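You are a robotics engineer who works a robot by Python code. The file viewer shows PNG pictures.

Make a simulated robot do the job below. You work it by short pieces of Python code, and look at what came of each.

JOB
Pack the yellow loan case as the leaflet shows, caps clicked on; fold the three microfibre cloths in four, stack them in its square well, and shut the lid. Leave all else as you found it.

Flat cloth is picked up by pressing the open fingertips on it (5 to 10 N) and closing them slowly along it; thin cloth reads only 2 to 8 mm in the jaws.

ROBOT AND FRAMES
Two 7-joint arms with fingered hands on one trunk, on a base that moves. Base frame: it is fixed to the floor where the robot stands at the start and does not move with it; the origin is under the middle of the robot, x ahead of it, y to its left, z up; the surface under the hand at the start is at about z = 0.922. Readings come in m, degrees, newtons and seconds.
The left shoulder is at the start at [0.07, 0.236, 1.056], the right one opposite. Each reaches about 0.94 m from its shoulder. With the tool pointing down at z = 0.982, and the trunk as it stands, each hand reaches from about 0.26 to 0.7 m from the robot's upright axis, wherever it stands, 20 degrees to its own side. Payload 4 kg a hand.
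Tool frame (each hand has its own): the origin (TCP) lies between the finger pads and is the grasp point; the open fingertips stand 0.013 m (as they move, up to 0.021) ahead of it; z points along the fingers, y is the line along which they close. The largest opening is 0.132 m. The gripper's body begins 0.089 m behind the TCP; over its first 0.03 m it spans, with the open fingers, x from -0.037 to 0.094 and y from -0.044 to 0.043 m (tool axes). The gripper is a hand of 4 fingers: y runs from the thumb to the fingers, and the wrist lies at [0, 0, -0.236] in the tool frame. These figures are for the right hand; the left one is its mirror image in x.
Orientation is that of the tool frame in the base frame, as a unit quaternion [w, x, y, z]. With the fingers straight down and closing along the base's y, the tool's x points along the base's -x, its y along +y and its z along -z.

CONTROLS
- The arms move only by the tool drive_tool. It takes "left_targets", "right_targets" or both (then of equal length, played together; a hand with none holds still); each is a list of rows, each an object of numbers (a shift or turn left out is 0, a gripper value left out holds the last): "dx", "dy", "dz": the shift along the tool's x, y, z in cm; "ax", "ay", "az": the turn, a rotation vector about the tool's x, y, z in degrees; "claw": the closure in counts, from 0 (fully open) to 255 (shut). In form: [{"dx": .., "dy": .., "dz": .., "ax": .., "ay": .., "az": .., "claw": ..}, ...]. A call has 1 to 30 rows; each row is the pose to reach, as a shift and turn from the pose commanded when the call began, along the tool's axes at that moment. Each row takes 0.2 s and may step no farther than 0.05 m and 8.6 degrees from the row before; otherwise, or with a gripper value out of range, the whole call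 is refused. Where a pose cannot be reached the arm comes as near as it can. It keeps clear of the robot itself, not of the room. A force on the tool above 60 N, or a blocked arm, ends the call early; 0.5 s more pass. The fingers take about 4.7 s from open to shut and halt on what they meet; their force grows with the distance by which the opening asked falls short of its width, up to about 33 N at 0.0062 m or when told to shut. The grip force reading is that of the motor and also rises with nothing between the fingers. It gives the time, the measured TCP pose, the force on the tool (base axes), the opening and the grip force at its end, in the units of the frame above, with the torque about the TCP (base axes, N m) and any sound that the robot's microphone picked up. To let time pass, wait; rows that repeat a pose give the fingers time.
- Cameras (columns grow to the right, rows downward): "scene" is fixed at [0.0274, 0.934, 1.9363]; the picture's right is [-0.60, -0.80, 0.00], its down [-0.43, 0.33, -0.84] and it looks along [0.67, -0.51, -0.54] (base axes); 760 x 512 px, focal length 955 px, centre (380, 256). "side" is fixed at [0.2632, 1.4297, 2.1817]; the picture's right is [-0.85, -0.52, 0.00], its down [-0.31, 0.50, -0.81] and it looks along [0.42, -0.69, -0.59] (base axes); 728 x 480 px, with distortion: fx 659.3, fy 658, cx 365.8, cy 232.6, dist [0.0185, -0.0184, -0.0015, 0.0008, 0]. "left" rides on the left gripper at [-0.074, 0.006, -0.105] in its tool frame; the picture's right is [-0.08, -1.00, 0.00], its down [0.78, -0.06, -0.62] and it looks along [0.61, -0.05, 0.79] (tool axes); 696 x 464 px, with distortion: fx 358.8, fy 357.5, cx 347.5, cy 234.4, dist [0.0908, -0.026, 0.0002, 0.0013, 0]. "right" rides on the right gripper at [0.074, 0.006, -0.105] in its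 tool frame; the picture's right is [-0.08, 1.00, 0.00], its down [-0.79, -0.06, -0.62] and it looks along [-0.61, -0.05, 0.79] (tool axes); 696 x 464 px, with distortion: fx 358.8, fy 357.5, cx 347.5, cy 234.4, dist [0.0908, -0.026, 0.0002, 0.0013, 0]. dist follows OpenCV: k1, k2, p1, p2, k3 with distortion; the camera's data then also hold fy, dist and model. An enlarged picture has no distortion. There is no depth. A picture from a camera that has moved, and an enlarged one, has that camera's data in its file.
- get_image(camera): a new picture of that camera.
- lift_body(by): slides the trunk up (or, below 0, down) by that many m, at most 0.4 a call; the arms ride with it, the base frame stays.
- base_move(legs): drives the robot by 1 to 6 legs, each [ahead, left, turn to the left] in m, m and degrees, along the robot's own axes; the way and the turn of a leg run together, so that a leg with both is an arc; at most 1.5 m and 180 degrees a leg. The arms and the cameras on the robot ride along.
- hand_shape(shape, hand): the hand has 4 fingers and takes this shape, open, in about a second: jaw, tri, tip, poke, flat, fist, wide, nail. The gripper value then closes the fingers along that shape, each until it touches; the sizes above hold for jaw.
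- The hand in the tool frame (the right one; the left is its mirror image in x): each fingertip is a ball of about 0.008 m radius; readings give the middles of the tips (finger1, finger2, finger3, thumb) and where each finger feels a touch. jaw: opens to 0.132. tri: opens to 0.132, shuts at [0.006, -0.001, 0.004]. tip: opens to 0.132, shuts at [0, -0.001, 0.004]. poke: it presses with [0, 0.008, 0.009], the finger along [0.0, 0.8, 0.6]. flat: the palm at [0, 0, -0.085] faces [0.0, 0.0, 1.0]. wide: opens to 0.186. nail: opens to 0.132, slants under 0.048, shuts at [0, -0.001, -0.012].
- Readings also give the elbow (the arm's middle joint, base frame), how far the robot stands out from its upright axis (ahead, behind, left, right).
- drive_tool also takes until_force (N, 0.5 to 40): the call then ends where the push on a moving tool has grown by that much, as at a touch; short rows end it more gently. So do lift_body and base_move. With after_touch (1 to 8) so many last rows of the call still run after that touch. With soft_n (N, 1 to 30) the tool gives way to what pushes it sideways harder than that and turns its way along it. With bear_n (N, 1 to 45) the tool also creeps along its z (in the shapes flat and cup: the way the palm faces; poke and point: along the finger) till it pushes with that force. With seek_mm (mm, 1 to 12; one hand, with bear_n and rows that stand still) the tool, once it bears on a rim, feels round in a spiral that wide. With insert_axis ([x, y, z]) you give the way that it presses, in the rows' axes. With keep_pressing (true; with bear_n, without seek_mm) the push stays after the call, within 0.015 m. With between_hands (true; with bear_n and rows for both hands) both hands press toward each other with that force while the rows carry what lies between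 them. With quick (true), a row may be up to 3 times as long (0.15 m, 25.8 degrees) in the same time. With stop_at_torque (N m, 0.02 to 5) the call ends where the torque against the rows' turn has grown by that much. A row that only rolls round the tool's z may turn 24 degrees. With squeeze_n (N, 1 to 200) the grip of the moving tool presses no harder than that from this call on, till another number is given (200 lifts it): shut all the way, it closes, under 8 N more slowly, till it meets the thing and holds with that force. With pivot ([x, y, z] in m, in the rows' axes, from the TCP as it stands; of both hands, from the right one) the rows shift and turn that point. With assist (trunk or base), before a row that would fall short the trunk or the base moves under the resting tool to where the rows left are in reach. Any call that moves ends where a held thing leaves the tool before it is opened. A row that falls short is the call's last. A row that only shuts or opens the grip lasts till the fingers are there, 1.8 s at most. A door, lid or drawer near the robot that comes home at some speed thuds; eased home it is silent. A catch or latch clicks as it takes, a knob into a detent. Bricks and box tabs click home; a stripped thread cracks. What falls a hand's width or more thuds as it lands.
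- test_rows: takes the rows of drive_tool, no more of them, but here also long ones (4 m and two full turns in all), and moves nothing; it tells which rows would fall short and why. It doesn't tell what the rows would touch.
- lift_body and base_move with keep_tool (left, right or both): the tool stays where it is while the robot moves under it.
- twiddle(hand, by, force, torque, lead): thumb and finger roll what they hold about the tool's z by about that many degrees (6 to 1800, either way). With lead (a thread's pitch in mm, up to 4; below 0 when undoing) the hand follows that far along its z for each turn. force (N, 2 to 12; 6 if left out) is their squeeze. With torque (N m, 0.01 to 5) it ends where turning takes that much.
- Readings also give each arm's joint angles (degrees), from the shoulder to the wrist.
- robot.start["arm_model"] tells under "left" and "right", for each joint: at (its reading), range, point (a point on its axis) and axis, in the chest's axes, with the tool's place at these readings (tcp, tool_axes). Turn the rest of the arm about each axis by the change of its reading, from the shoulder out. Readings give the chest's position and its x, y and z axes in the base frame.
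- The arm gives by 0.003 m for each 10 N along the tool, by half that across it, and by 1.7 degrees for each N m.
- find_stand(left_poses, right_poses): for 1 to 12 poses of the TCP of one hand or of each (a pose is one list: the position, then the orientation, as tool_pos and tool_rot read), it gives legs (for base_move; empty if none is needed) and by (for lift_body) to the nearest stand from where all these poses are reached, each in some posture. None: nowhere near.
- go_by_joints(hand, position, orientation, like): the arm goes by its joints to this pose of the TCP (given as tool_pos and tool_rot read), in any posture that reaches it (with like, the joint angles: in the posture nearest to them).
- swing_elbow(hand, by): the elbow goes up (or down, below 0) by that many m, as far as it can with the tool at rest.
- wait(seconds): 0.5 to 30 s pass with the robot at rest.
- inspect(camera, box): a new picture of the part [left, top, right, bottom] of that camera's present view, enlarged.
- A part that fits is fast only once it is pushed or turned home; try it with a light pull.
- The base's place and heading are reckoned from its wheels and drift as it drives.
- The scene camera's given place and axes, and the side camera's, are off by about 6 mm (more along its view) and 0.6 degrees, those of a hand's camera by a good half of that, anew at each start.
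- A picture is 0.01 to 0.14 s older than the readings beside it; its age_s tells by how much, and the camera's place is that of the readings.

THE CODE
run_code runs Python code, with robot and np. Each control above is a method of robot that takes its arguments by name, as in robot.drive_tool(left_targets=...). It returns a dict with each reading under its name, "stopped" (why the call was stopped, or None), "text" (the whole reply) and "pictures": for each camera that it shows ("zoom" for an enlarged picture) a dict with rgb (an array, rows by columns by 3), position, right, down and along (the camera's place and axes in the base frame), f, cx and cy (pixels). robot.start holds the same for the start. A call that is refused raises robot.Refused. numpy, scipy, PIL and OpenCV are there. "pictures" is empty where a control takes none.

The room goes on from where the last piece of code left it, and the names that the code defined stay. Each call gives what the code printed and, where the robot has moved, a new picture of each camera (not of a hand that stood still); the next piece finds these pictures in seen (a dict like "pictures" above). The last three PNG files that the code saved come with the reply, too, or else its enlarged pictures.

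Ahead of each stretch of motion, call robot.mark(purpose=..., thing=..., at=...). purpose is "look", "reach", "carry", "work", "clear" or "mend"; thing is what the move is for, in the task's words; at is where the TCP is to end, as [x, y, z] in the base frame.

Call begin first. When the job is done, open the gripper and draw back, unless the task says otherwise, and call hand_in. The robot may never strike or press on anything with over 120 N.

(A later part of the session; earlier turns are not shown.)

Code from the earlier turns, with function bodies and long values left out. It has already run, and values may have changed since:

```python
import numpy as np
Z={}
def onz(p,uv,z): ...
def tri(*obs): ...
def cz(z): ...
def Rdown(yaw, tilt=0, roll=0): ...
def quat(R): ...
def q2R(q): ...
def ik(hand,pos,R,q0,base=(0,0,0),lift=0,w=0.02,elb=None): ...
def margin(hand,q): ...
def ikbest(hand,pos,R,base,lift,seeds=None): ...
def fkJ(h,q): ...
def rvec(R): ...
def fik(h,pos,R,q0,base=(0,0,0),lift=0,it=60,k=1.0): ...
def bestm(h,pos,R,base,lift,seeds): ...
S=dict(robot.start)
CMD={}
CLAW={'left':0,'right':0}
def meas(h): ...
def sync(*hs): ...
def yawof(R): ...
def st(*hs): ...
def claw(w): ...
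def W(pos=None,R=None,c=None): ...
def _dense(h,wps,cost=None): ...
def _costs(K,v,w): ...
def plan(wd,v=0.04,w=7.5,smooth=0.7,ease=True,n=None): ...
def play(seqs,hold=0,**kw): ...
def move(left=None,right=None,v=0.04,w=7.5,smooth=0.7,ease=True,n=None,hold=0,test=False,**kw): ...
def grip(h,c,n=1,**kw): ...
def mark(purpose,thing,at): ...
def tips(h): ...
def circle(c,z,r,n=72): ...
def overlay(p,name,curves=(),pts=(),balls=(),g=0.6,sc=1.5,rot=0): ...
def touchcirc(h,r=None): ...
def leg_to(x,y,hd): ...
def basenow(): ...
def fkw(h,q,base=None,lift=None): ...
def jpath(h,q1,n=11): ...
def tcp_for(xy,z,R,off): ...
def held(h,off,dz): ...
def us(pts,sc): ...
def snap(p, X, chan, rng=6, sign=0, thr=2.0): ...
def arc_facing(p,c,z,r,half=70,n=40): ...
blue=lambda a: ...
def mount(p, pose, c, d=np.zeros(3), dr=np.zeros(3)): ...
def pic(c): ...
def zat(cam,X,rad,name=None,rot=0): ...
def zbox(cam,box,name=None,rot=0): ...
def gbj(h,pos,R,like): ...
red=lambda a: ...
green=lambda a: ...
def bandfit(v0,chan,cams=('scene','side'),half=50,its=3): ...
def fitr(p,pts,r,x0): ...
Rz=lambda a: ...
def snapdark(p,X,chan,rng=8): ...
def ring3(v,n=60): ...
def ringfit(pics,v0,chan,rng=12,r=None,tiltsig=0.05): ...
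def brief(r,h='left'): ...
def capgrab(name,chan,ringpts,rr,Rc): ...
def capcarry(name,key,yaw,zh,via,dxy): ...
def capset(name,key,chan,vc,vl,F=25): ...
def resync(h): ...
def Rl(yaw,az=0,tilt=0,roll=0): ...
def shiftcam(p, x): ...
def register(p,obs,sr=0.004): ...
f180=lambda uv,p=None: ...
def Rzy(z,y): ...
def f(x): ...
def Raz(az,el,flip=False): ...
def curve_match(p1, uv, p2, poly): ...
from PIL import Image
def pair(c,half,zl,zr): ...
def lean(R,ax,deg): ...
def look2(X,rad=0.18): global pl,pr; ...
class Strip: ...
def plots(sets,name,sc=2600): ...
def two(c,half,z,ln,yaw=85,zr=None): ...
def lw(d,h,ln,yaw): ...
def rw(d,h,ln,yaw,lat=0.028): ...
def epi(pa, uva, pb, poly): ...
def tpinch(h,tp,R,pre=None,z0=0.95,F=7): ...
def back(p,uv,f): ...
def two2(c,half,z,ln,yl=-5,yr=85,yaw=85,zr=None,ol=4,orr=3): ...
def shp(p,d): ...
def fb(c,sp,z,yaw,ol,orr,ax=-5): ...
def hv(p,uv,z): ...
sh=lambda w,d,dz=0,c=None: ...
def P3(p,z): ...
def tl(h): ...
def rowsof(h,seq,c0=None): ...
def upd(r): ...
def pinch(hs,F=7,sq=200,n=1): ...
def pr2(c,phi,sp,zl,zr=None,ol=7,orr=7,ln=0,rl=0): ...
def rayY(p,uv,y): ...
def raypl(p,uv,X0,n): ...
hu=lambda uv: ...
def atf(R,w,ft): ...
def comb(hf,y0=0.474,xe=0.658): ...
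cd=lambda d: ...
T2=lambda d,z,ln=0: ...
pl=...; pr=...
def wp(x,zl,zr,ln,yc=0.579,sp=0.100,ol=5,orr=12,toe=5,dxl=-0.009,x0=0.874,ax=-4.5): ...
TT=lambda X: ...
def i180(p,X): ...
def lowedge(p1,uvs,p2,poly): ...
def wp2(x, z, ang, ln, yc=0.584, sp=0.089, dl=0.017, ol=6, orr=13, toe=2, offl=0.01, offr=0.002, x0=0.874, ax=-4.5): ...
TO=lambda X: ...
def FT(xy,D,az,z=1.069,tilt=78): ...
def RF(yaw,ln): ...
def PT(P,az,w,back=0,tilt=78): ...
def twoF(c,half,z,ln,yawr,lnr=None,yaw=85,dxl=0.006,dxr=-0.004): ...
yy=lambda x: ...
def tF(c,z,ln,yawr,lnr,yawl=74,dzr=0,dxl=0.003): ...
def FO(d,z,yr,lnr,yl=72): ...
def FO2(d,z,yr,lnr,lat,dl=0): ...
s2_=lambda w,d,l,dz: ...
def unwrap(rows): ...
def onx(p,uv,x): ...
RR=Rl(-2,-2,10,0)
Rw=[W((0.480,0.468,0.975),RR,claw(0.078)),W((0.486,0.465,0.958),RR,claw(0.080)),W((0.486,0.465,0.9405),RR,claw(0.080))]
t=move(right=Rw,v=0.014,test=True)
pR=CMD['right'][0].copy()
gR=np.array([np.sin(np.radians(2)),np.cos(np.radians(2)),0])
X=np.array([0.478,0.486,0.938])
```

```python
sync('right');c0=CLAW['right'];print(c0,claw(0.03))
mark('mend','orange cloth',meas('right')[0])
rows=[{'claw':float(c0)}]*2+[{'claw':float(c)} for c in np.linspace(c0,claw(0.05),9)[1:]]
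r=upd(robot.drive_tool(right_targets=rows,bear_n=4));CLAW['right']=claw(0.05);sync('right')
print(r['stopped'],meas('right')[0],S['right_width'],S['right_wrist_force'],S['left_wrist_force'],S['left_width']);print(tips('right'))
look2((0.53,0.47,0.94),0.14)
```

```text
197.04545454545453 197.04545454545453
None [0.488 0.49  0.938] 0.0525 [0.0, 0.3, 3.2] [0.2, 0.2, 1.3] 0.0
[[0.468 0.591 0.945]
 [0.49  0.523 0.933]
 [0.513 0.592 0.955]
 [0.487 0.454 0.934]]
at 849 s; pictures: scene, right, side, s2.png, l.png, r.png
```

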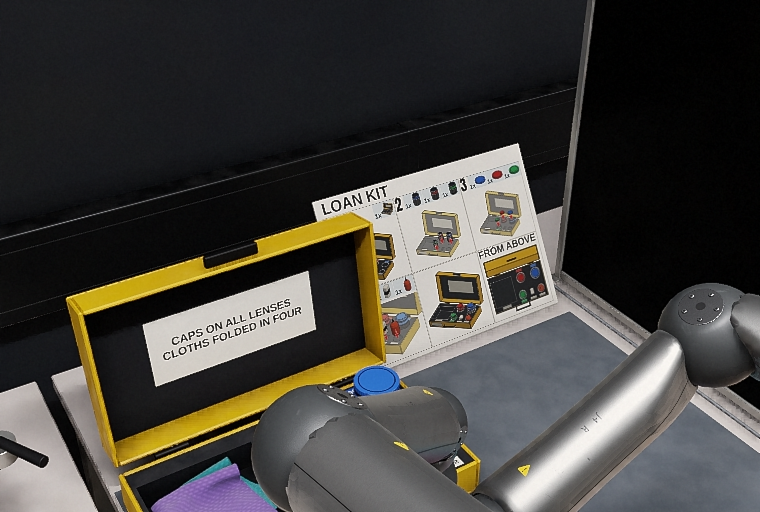

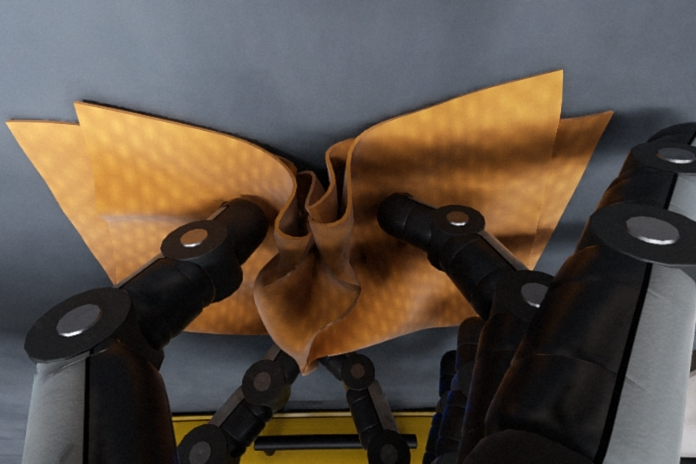

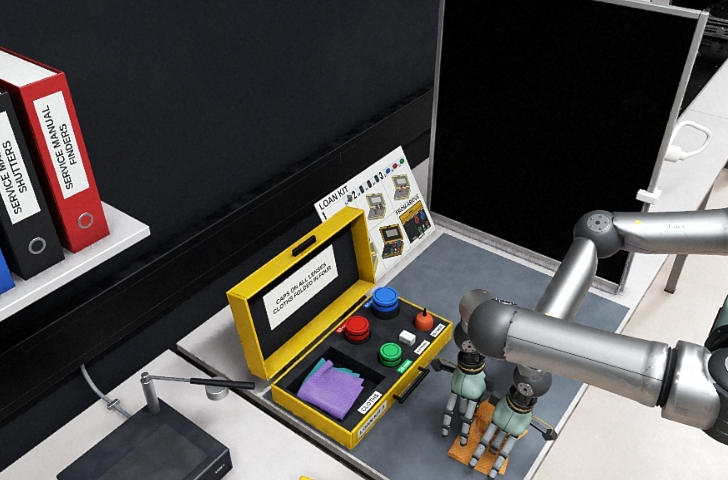

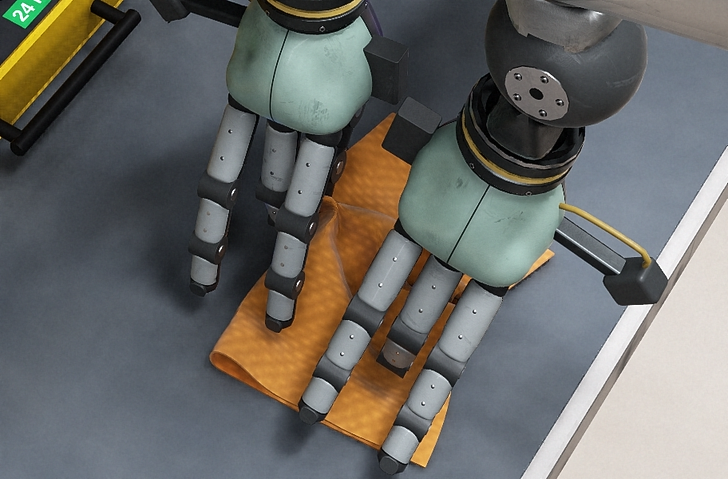

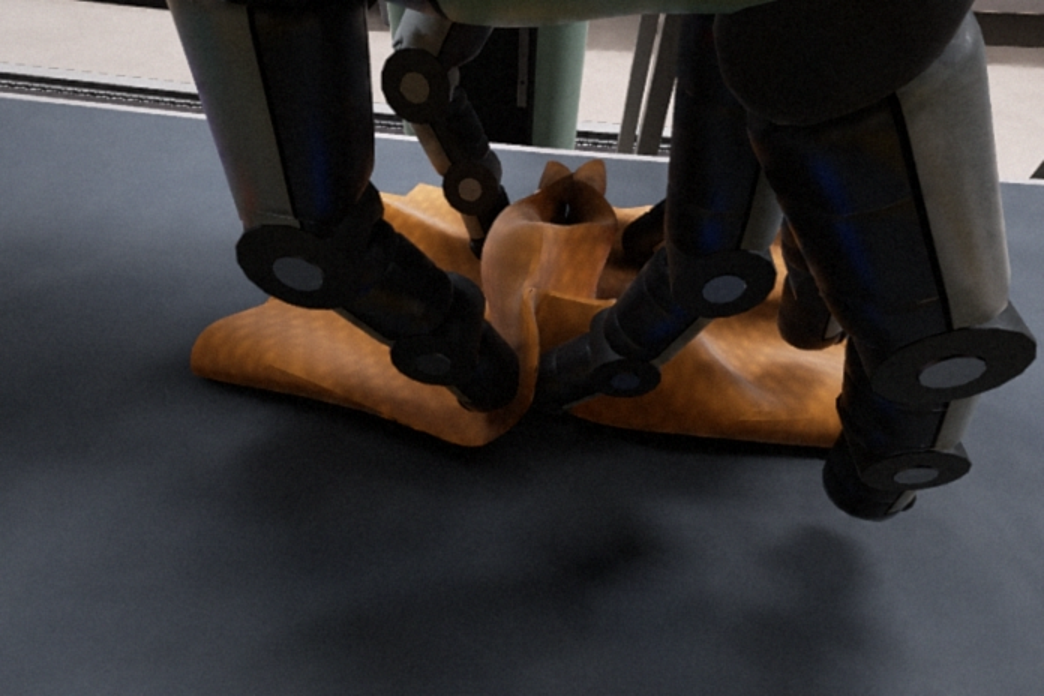

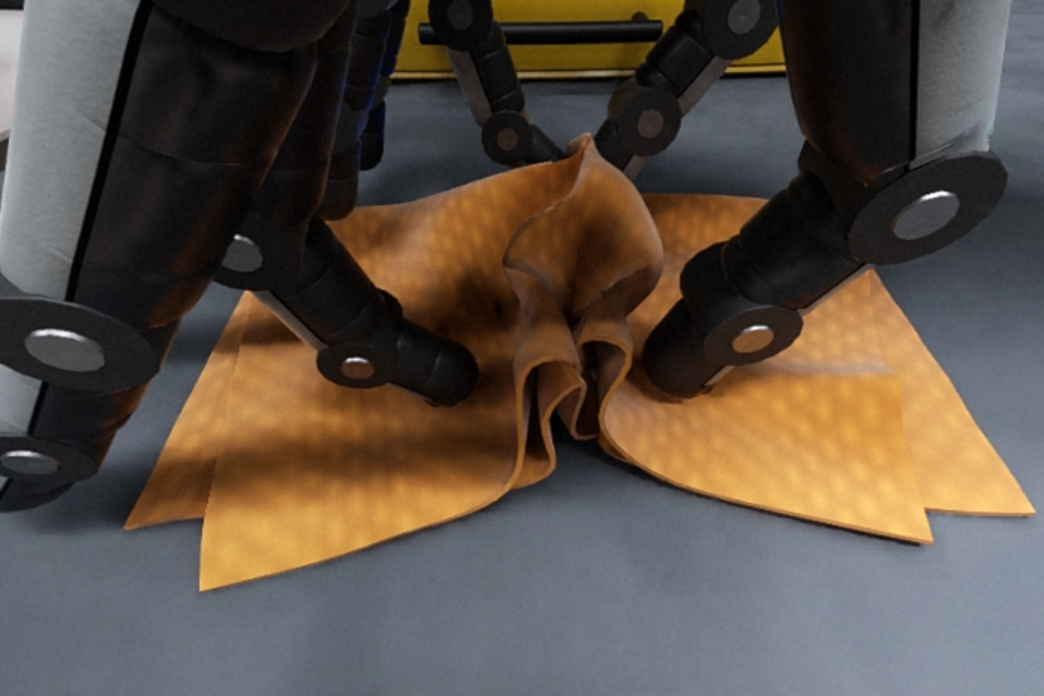

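```python
c0=CLAW['right']
rows=[{'claw':float(c)} for c in np.linspace(c0,claw(0.084),9)[1:]]
r=upd(robot.drive_tool(right_targets=rows,bear_n=4));CLAW['right']=claw(0.084);sync('right')
print(r['stopped'],meas('right')[0],S['right_width'],S['right_wrist_force'],S['left_wrist_force'],S['left_width']);print(tips('right'))
look2((0.53,0.47,0.94),0.14)
```

```text
None [0.487 0.491 0.938] 0.0869 [0.8, 0.3, 5.5] [-0.8, 0.9, 1.3] 0.0
[[0.466 0.594 0.947]
 [0.491 0.543 0.934]
 [0.512 0.592 0.955]
 [0.487 0.441 0.933]]
at 856 s; pictures: scene, right, side, s2.png, l.png, r.png
```

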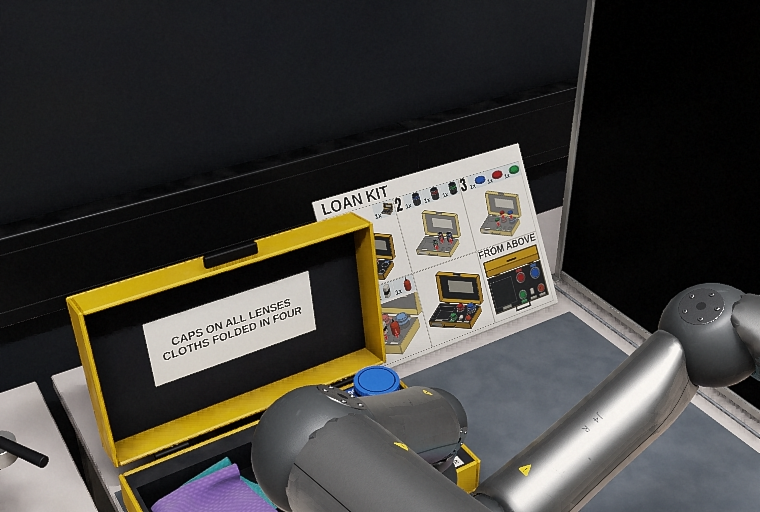

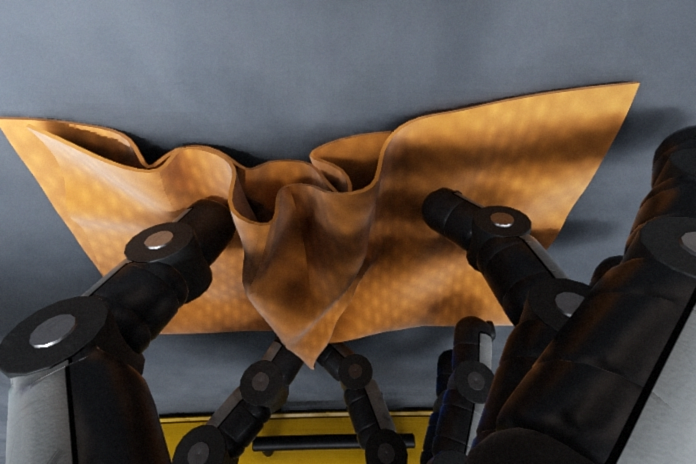

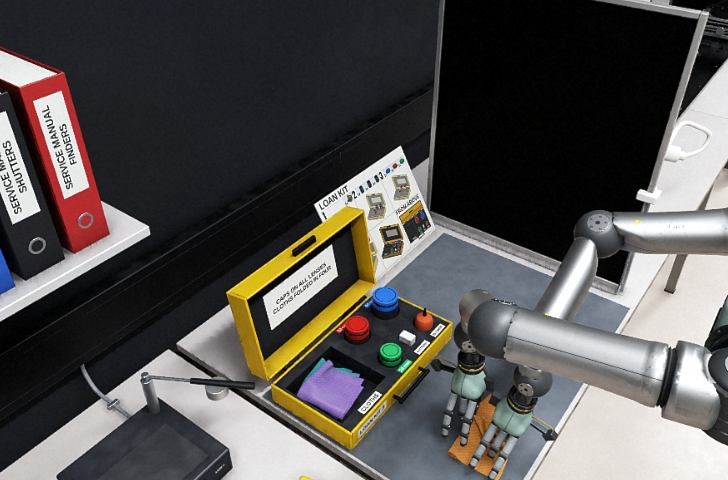

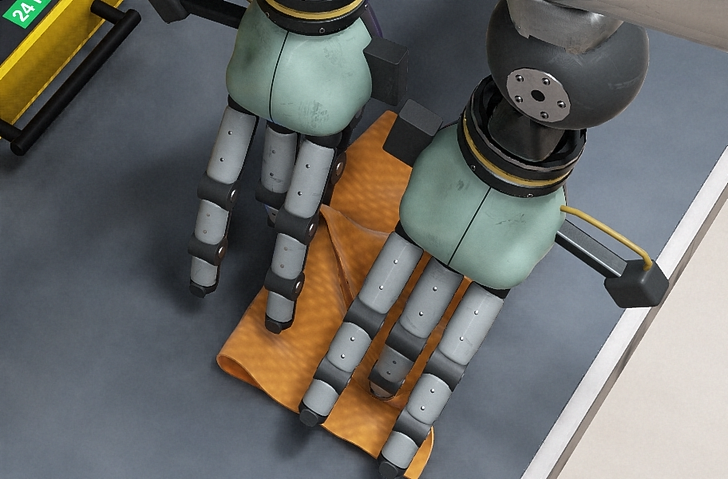

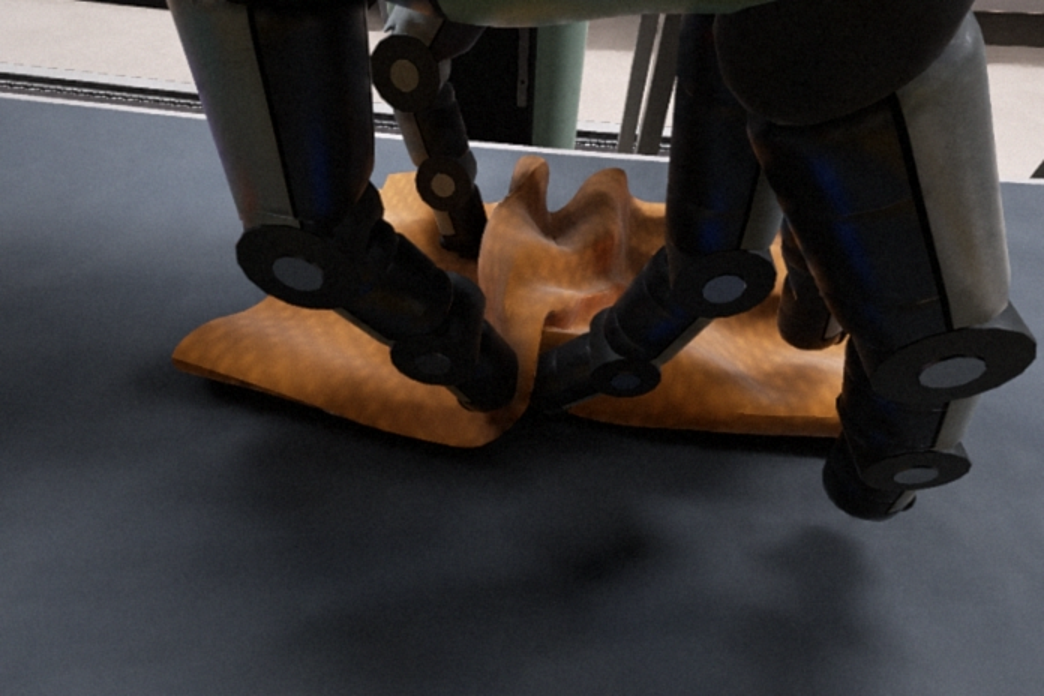

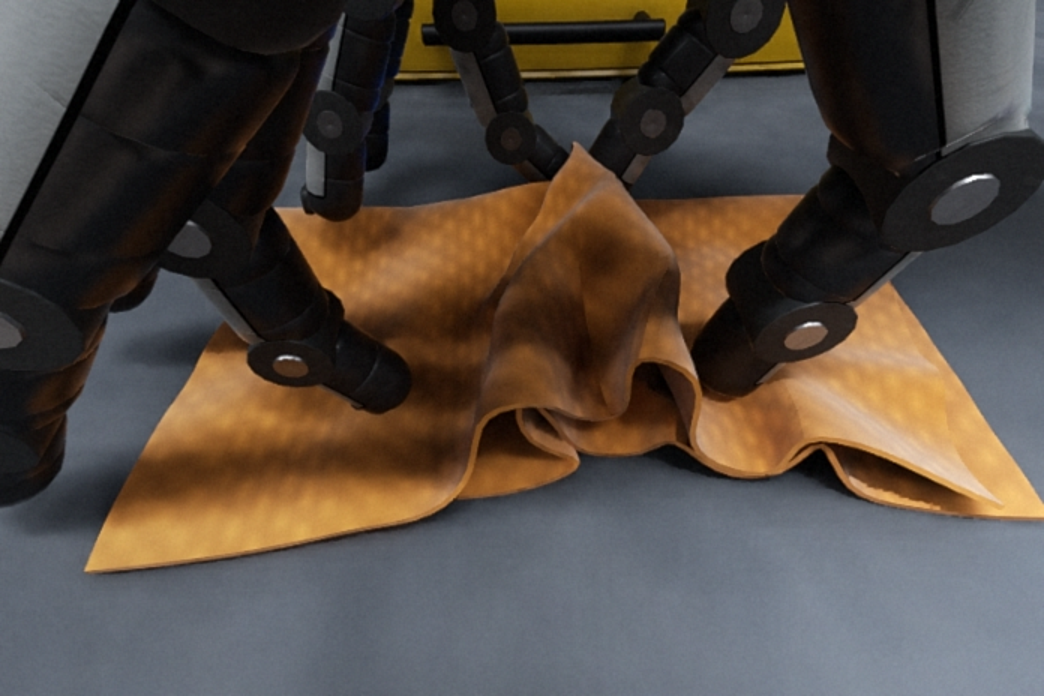

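```python
RR=Rl(-2,-2,10,-1)
p0=meas('right')[0].copy()
mark('reach','orange cloth',(0.483,0.495,0.968))
r=move(right=[W(p0+[0,0,0.016],RR,claw(0.084)),W((0.485,0.493,0.968),RR,claw(0.07)),W((0.483,0.495,0.970),RR,claw(0.028))],n=13)
print(meas('right')[0],S['right_width'],S['right_wrist_force'],S['left_wrist_force'],S['left_width']);print(tips('right'))
look2((0.53,0.47,0.94),0.14)
```

```text
[0.483 0.494 0.967] 0.0257 [-0.1, 0.3, -0.3] [0.3, 0.1, 0.9] 0.0
[[0.462 0.594 0.973]
 [0.485 0.513 0.963]
 [0.507 0.595 0.984]
 [0.484 0.472 0.964]]
at 860 s; pictures: scene, right, side, s2.png, l.png, r.png
```

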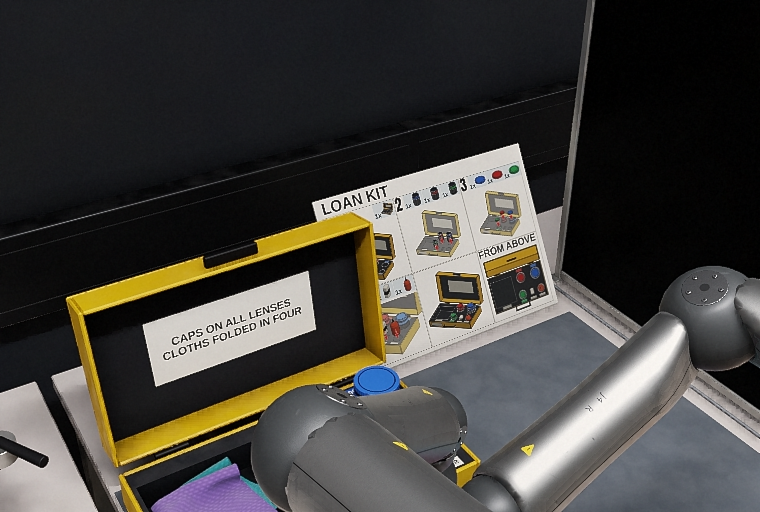

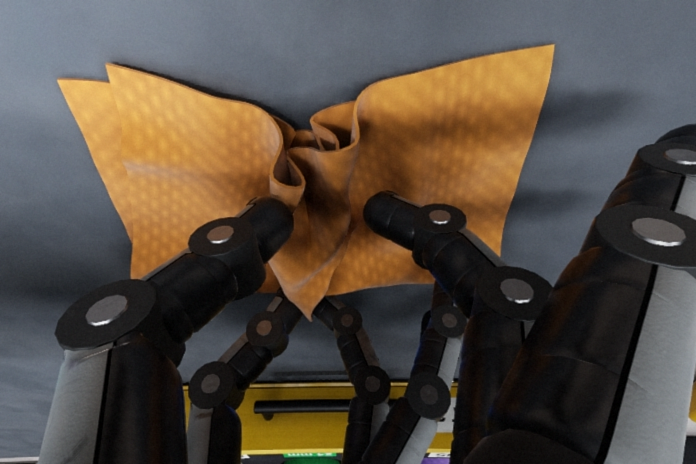

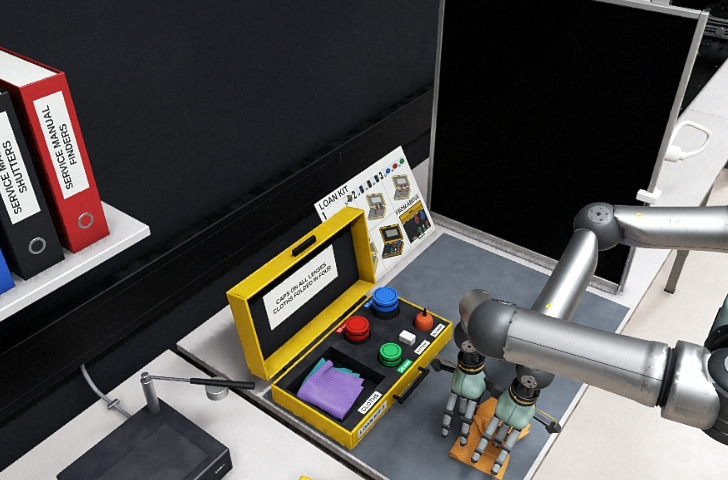

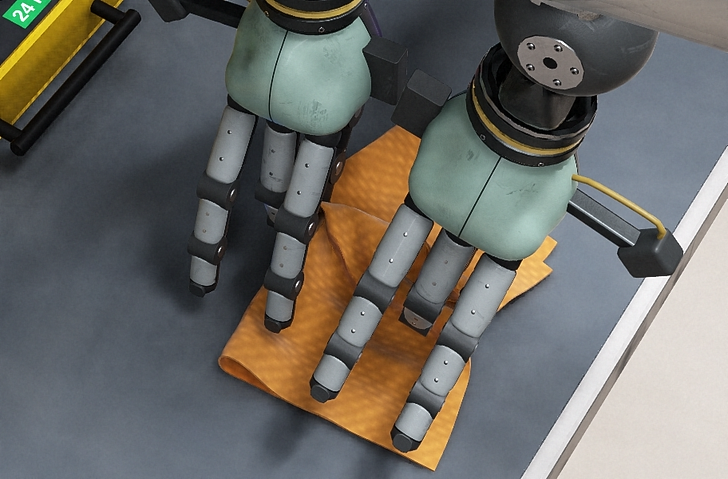

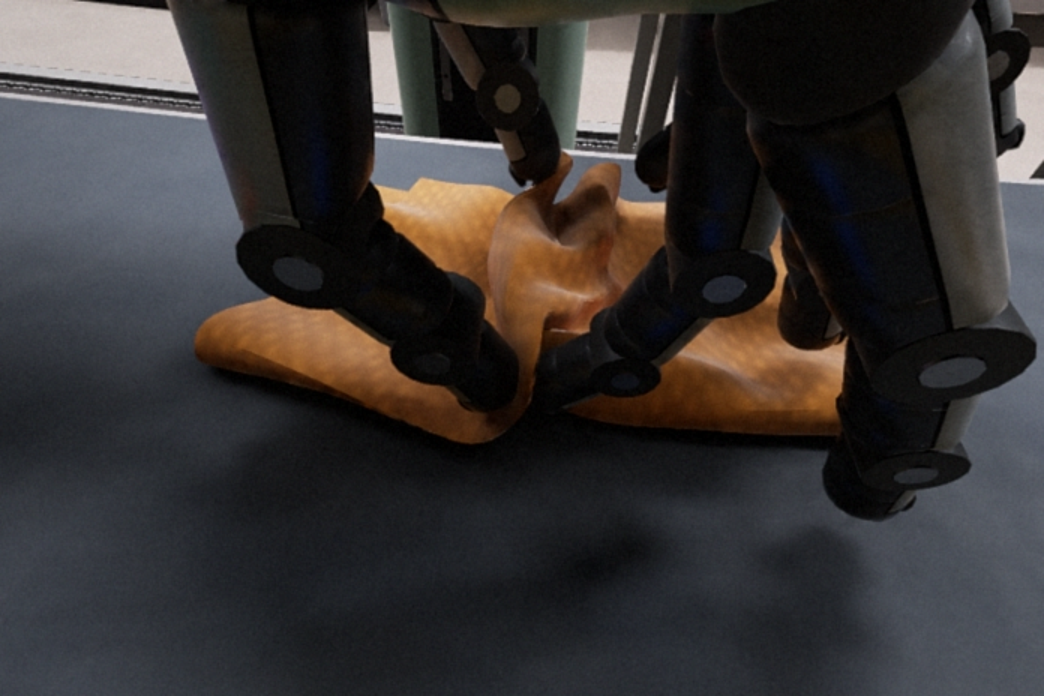

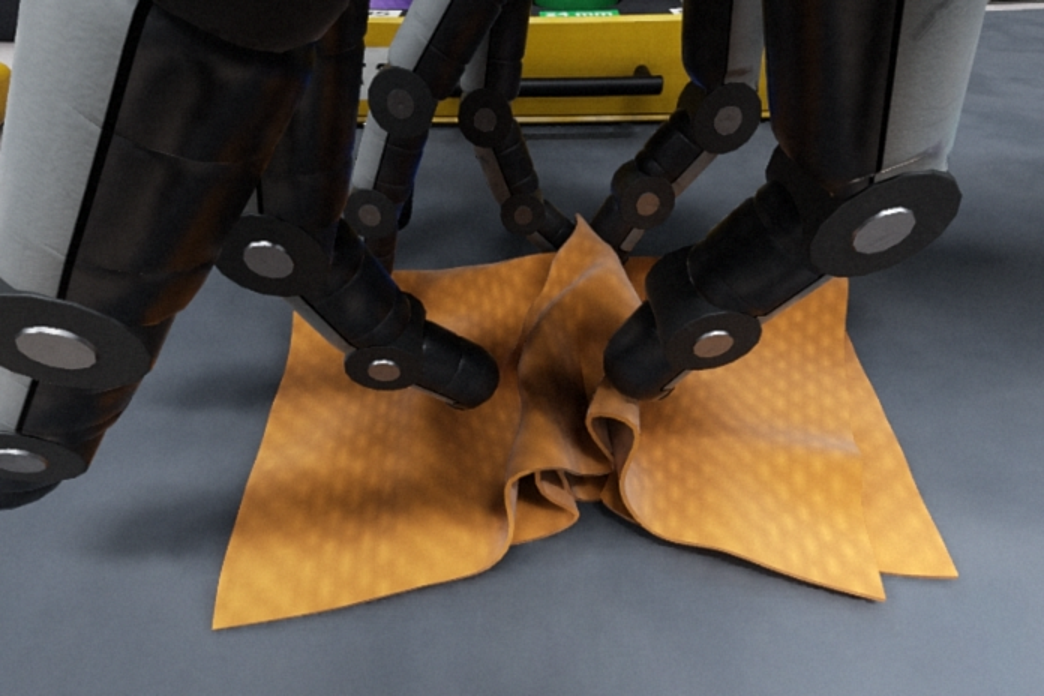

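```python
print('L flute',tri((pr,hu((530,471))),(pl,hu((607,165)))))
print('R flute',tri((pr,hu((612,418))),(pl,hu((566,153)))))
for n_,uv in dict(TL=(213,628),TR=(884,600),BR=(957,576),footL=(500,560),footR=(645,528),Sfoot=(577,518),bmid=(595,500)).items(): print(n_,onz(pr,hu(uv),0.9245).round(4))
Z['b']=zat('right',np.array([0.478,0.486,0.94]),0.04,'b.png',180)
Z['a']=zat('left',np.array([0.50,0.485,0.945]),0.045,'a.png',180)
for n_ in 'ab':
    im=np.array(Image.open(n_+'.png')).astype(float);Image.fromarray(np.clip(255*(im/255)**0.65,0,255).astype(np.uint8)).save(n_+'.png')
Z['c']=zat('side',np.array([0.50,0.49,0.935]),0.11,'c.png')
```

```text
L flute (array([0.47 , 0.497, 0.943]), array([0.003, 0.003]))
R flute (array([0.477, 0.478, 0.951]), array([0., 0.]))
TL [0.45  0.573 0.924]
TR [0.44  0.421 0.924]
BR [0.444 0.402 0.924]
footL [0.458 0.508 0.924]
footR [0.462 0.47  0.924]
Sfoot [0.467 0.487 0.924]
bmid [0.472 0.481 0.924]
at 860 s; pictures: a.png, b.png, c.png
```

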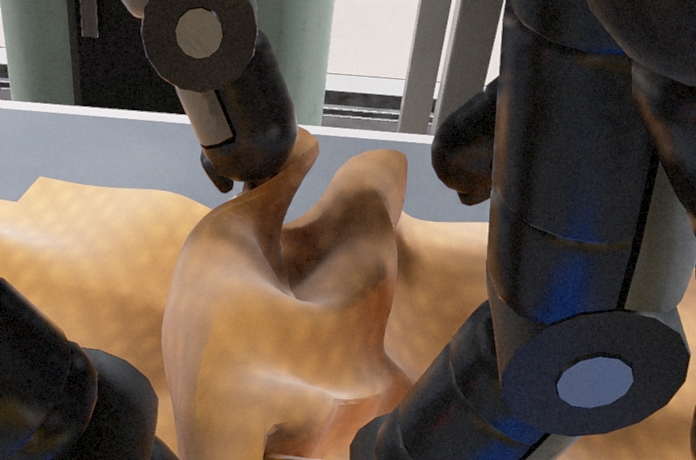

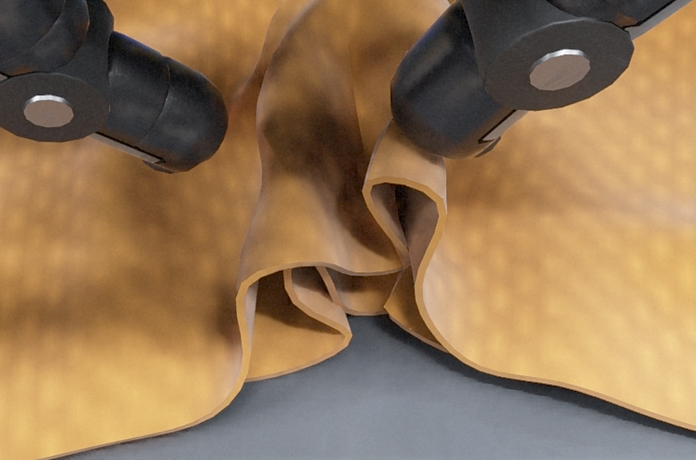

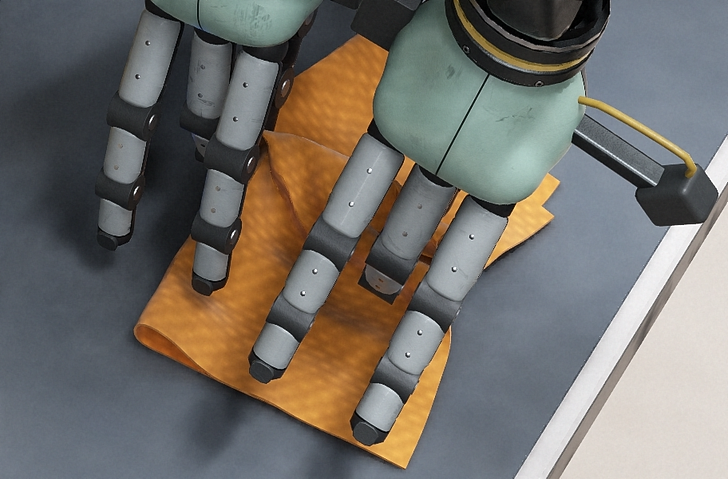

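```python
RT=Rl(-2,-2,10,-14)
print('y axis',RT[:,1].round(3))
tho=np.array([0,-0.0155,0.0036])
def thp(P,R=None): return np.array(P)-(RT if R is None else R)@tho
A=np.array([0.575,0.465,0]);P0=np.array([0.4624,0.4274,0])
Rw=[W((0.481,0.485,0.978),Rl(-2,-2,10,-3),claw(0.024)),W(thp(P0+[0,0.003,0.968]),RT,claw(0.013)),W(thp(P0+[0,0,0.9375]),RT,claw(0.013))]
print(Rw[-1][0],[ (Rw[-1][0]+RT@np.array(t)).round(3) for t in S['right_fingertips']])
t=move(right=Rw,v=0.018,test=True)
if 'every row' in t['text'] and RT[2,1]>0:
    mark('mend','orange cloth',Rw[-1][0])
    r=move(right=Rw,v=0.018)
    print(meas('right')[0],S['right_width'],S['right_wrist_force'],S['left_wrist_force']);print(tips('right'))
    look2((0.53,0.47,0.94),0.14)
```

```text
y axis [-0.008  0.971  0.238]
[0.462 0.442 0.945] [array([0.437, 0.536, 0.973]), array([0.462, 0.461, 0.945]), array([0.481, 0.536, 0.985]), array([0.463, 0.421, 0.936])]
7 rows: every row is in reach
right fingertips at the last pose, as now bent (base frame): [[0.437, 0.536, 0.971], [0.462, 0.462, 0.944], [0.481, 0.537, 0.982], [0.463, 0.419, 0.934]]
[0.462 0.441 0.944] 0.0124 [0.0, 0.8, 0.7] [0.1, 0.0, 1.4]
[[0.436 0.538 0.975]
 [0.462 0.455 0.943]
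 [0.481 0.537 0.981]
 [0.462 0.426 0.937]]
at 862 s; pictures: scene, right, side, s2.png, l.png, r.png
```

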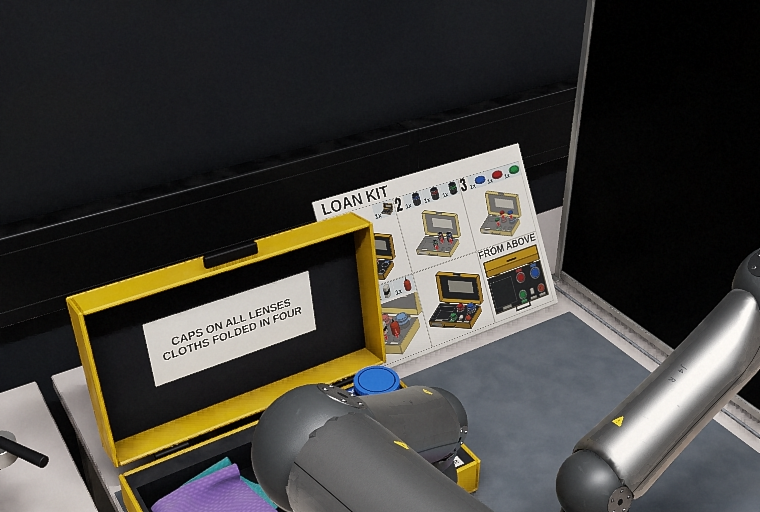

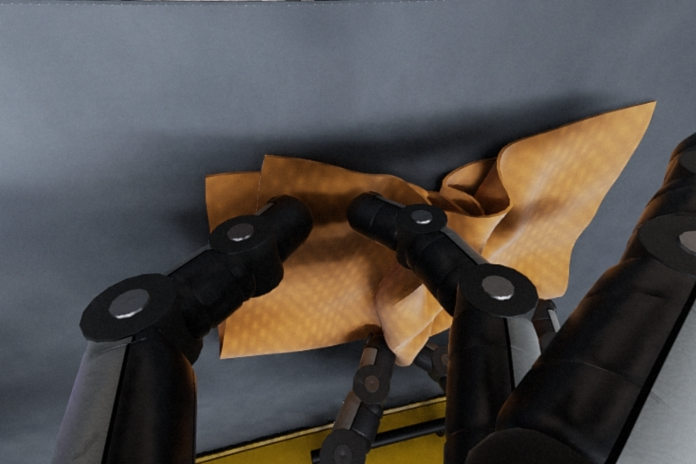

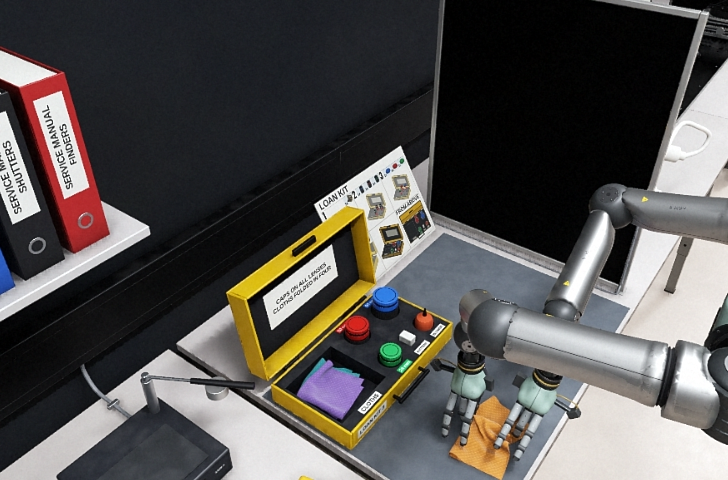

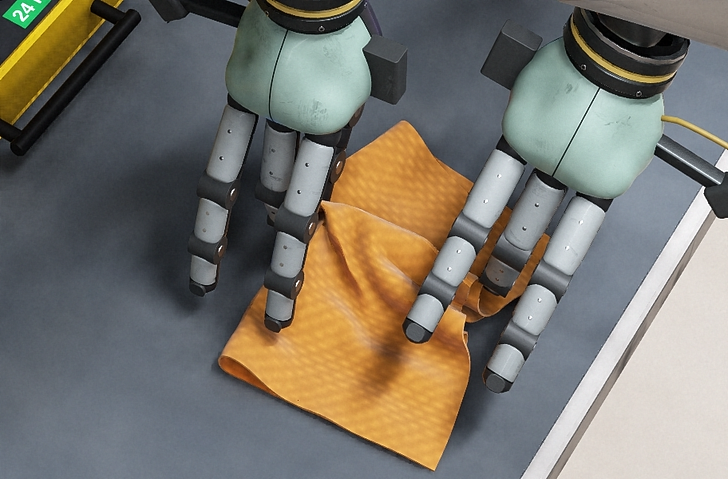

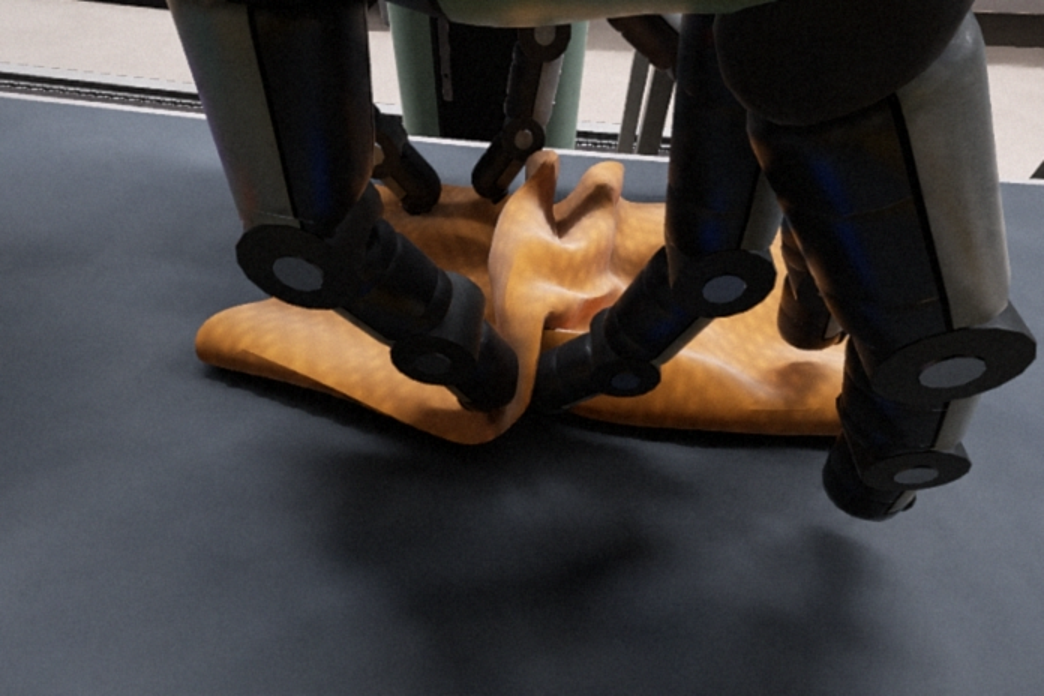

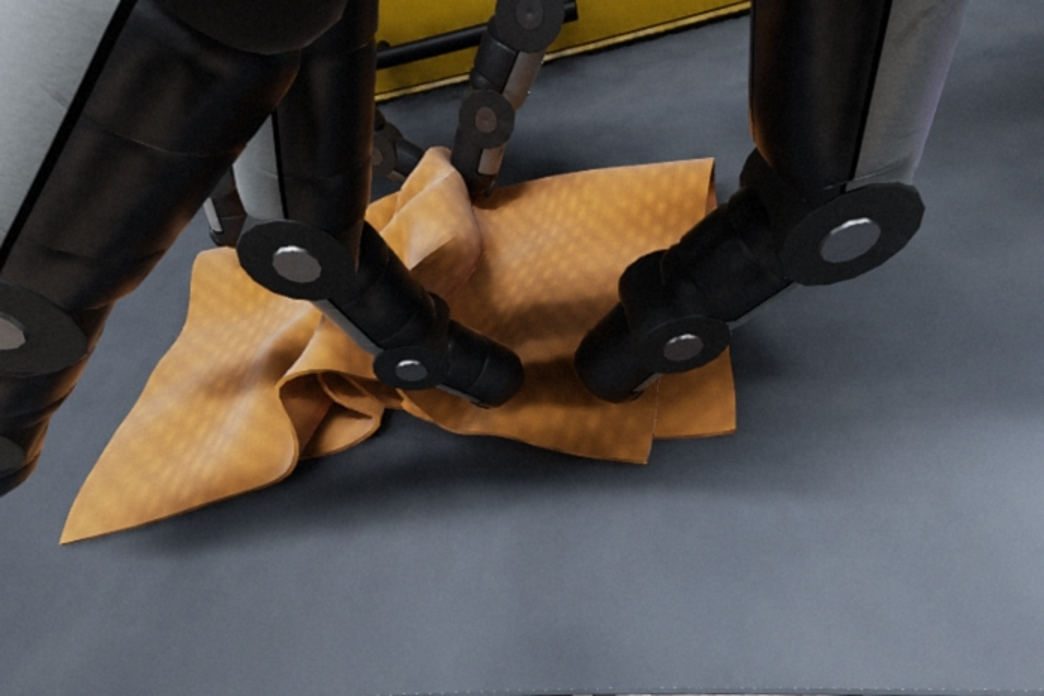

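```python
sync('right');pc=CMD['right'][0].copy();Rc=CMD['right'][1]
def arc(a):
    r_=P0-A;c_,s_=np.cos(np.radians(a)),np.sin(np.radians(a))
    return pc+np.array([c_*r_[0]-s_*r_[1],s_*r_[0]+c_*r_[1],0])-r_
sqr=[(pc,Rc,CLAW['right'])]*2+[(arc(a),Rc,CLAW['right']) for a in np.linspace(0,24,11)[1:]]
mark('mend','orange cloth',arc(24))
r=play({'right':sqr},bear_n=3)
print(meas('right')[0],S['right_width'],S['right_wrist_force'],S['left_wrist_force']);print(tips('right'))
look2((0.53,0.47,0.94),0.14)
```

```text
[0.485 0.4   0.943] 0.0116 [-1.9, 3.1, 5.6] [0.3, -0.1, 1.1]
[[0.459 0.497 0.974]
 [0.485 0.415 0.942]
 [0.505 0.495 0.981]
 [0.486 0.385 0.936]]
at 865 s; pictures: scene, right, side, s2.png, l.png, r.png
```

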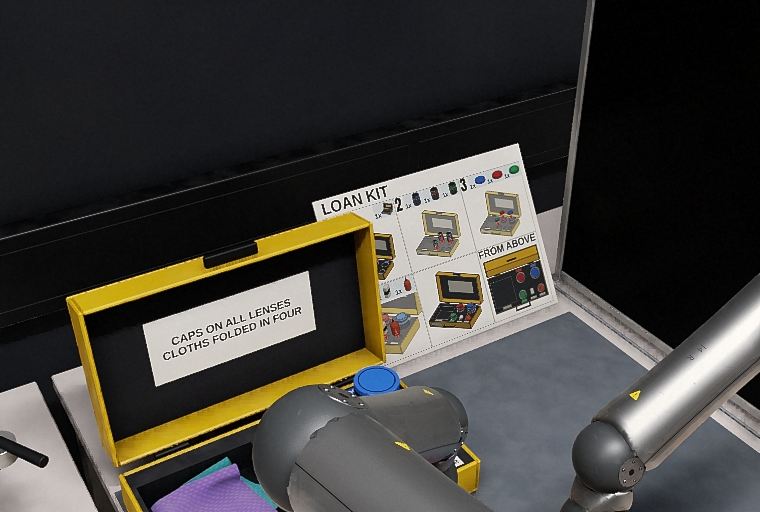

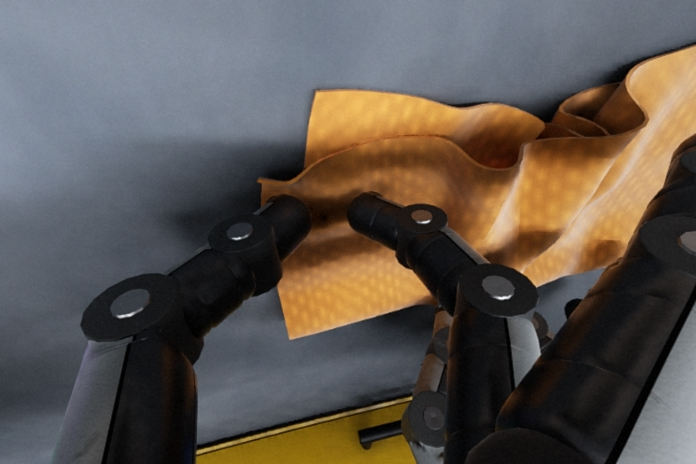

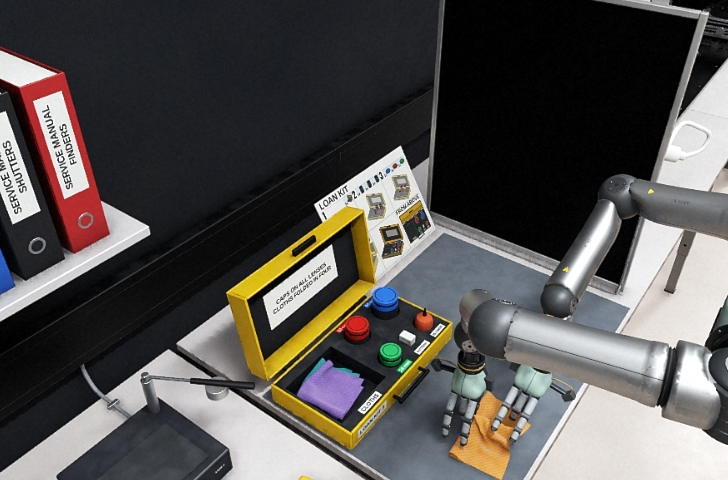

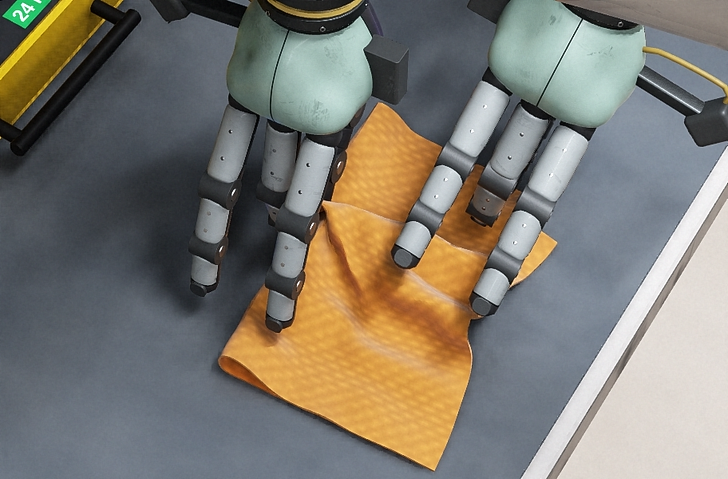

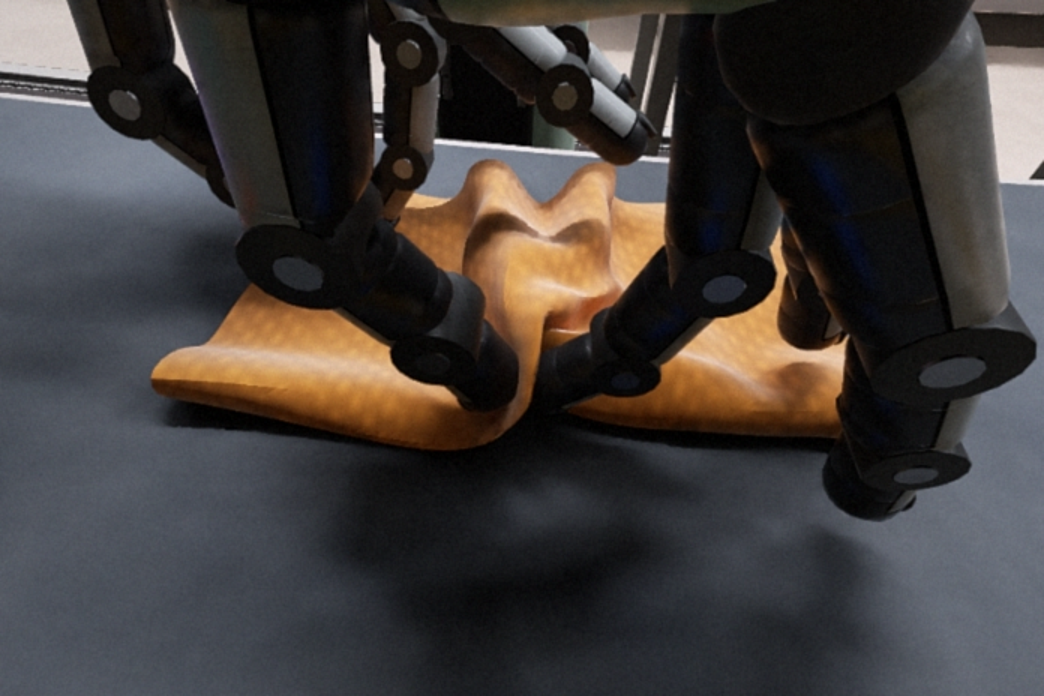

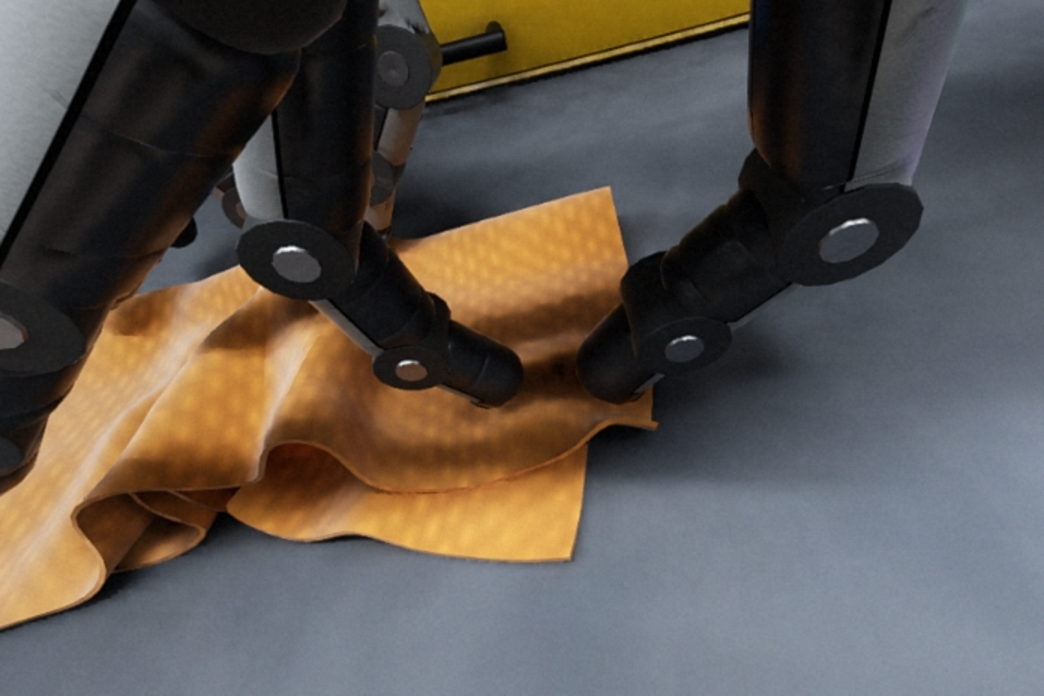

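```python
sync('right');pc=CMD['right'][0].copy()
RR=Rl(-2,-2,11,-1)
mark('reach','orange cloth',(0.483,0.482,0.972))
r=move(right=[W(pc+[0,0,0.022],RT,claw(0.014)),W((0.482,0.44,0.976),Rl(-2,-2,11,-7),claw(0.03)),W((0.483,0.482,0.974),RR,claw(0.044))],v=0.02)
print(meas('right')[0],S['right_width'],S['right_wrist_force'],S['left_wrist_force'],S['left_width']);print(tips('right'))
look2((0.53,0.47,0.94),0.14)
```

```text
[0.485 0.481 0.972] 0.0413 [0.1, 0.0, -0.5] [0.0, -0.4, 0.5] 0.0
[[0.464 0.583 0.982]
 [0.488 0.51  0.967]
 [0.51  0.581 0.99 ]
 [0.484 0.45  0.967]]
at 867 s; pictures: scene, right, side, s2.png, l.png, r.png
```

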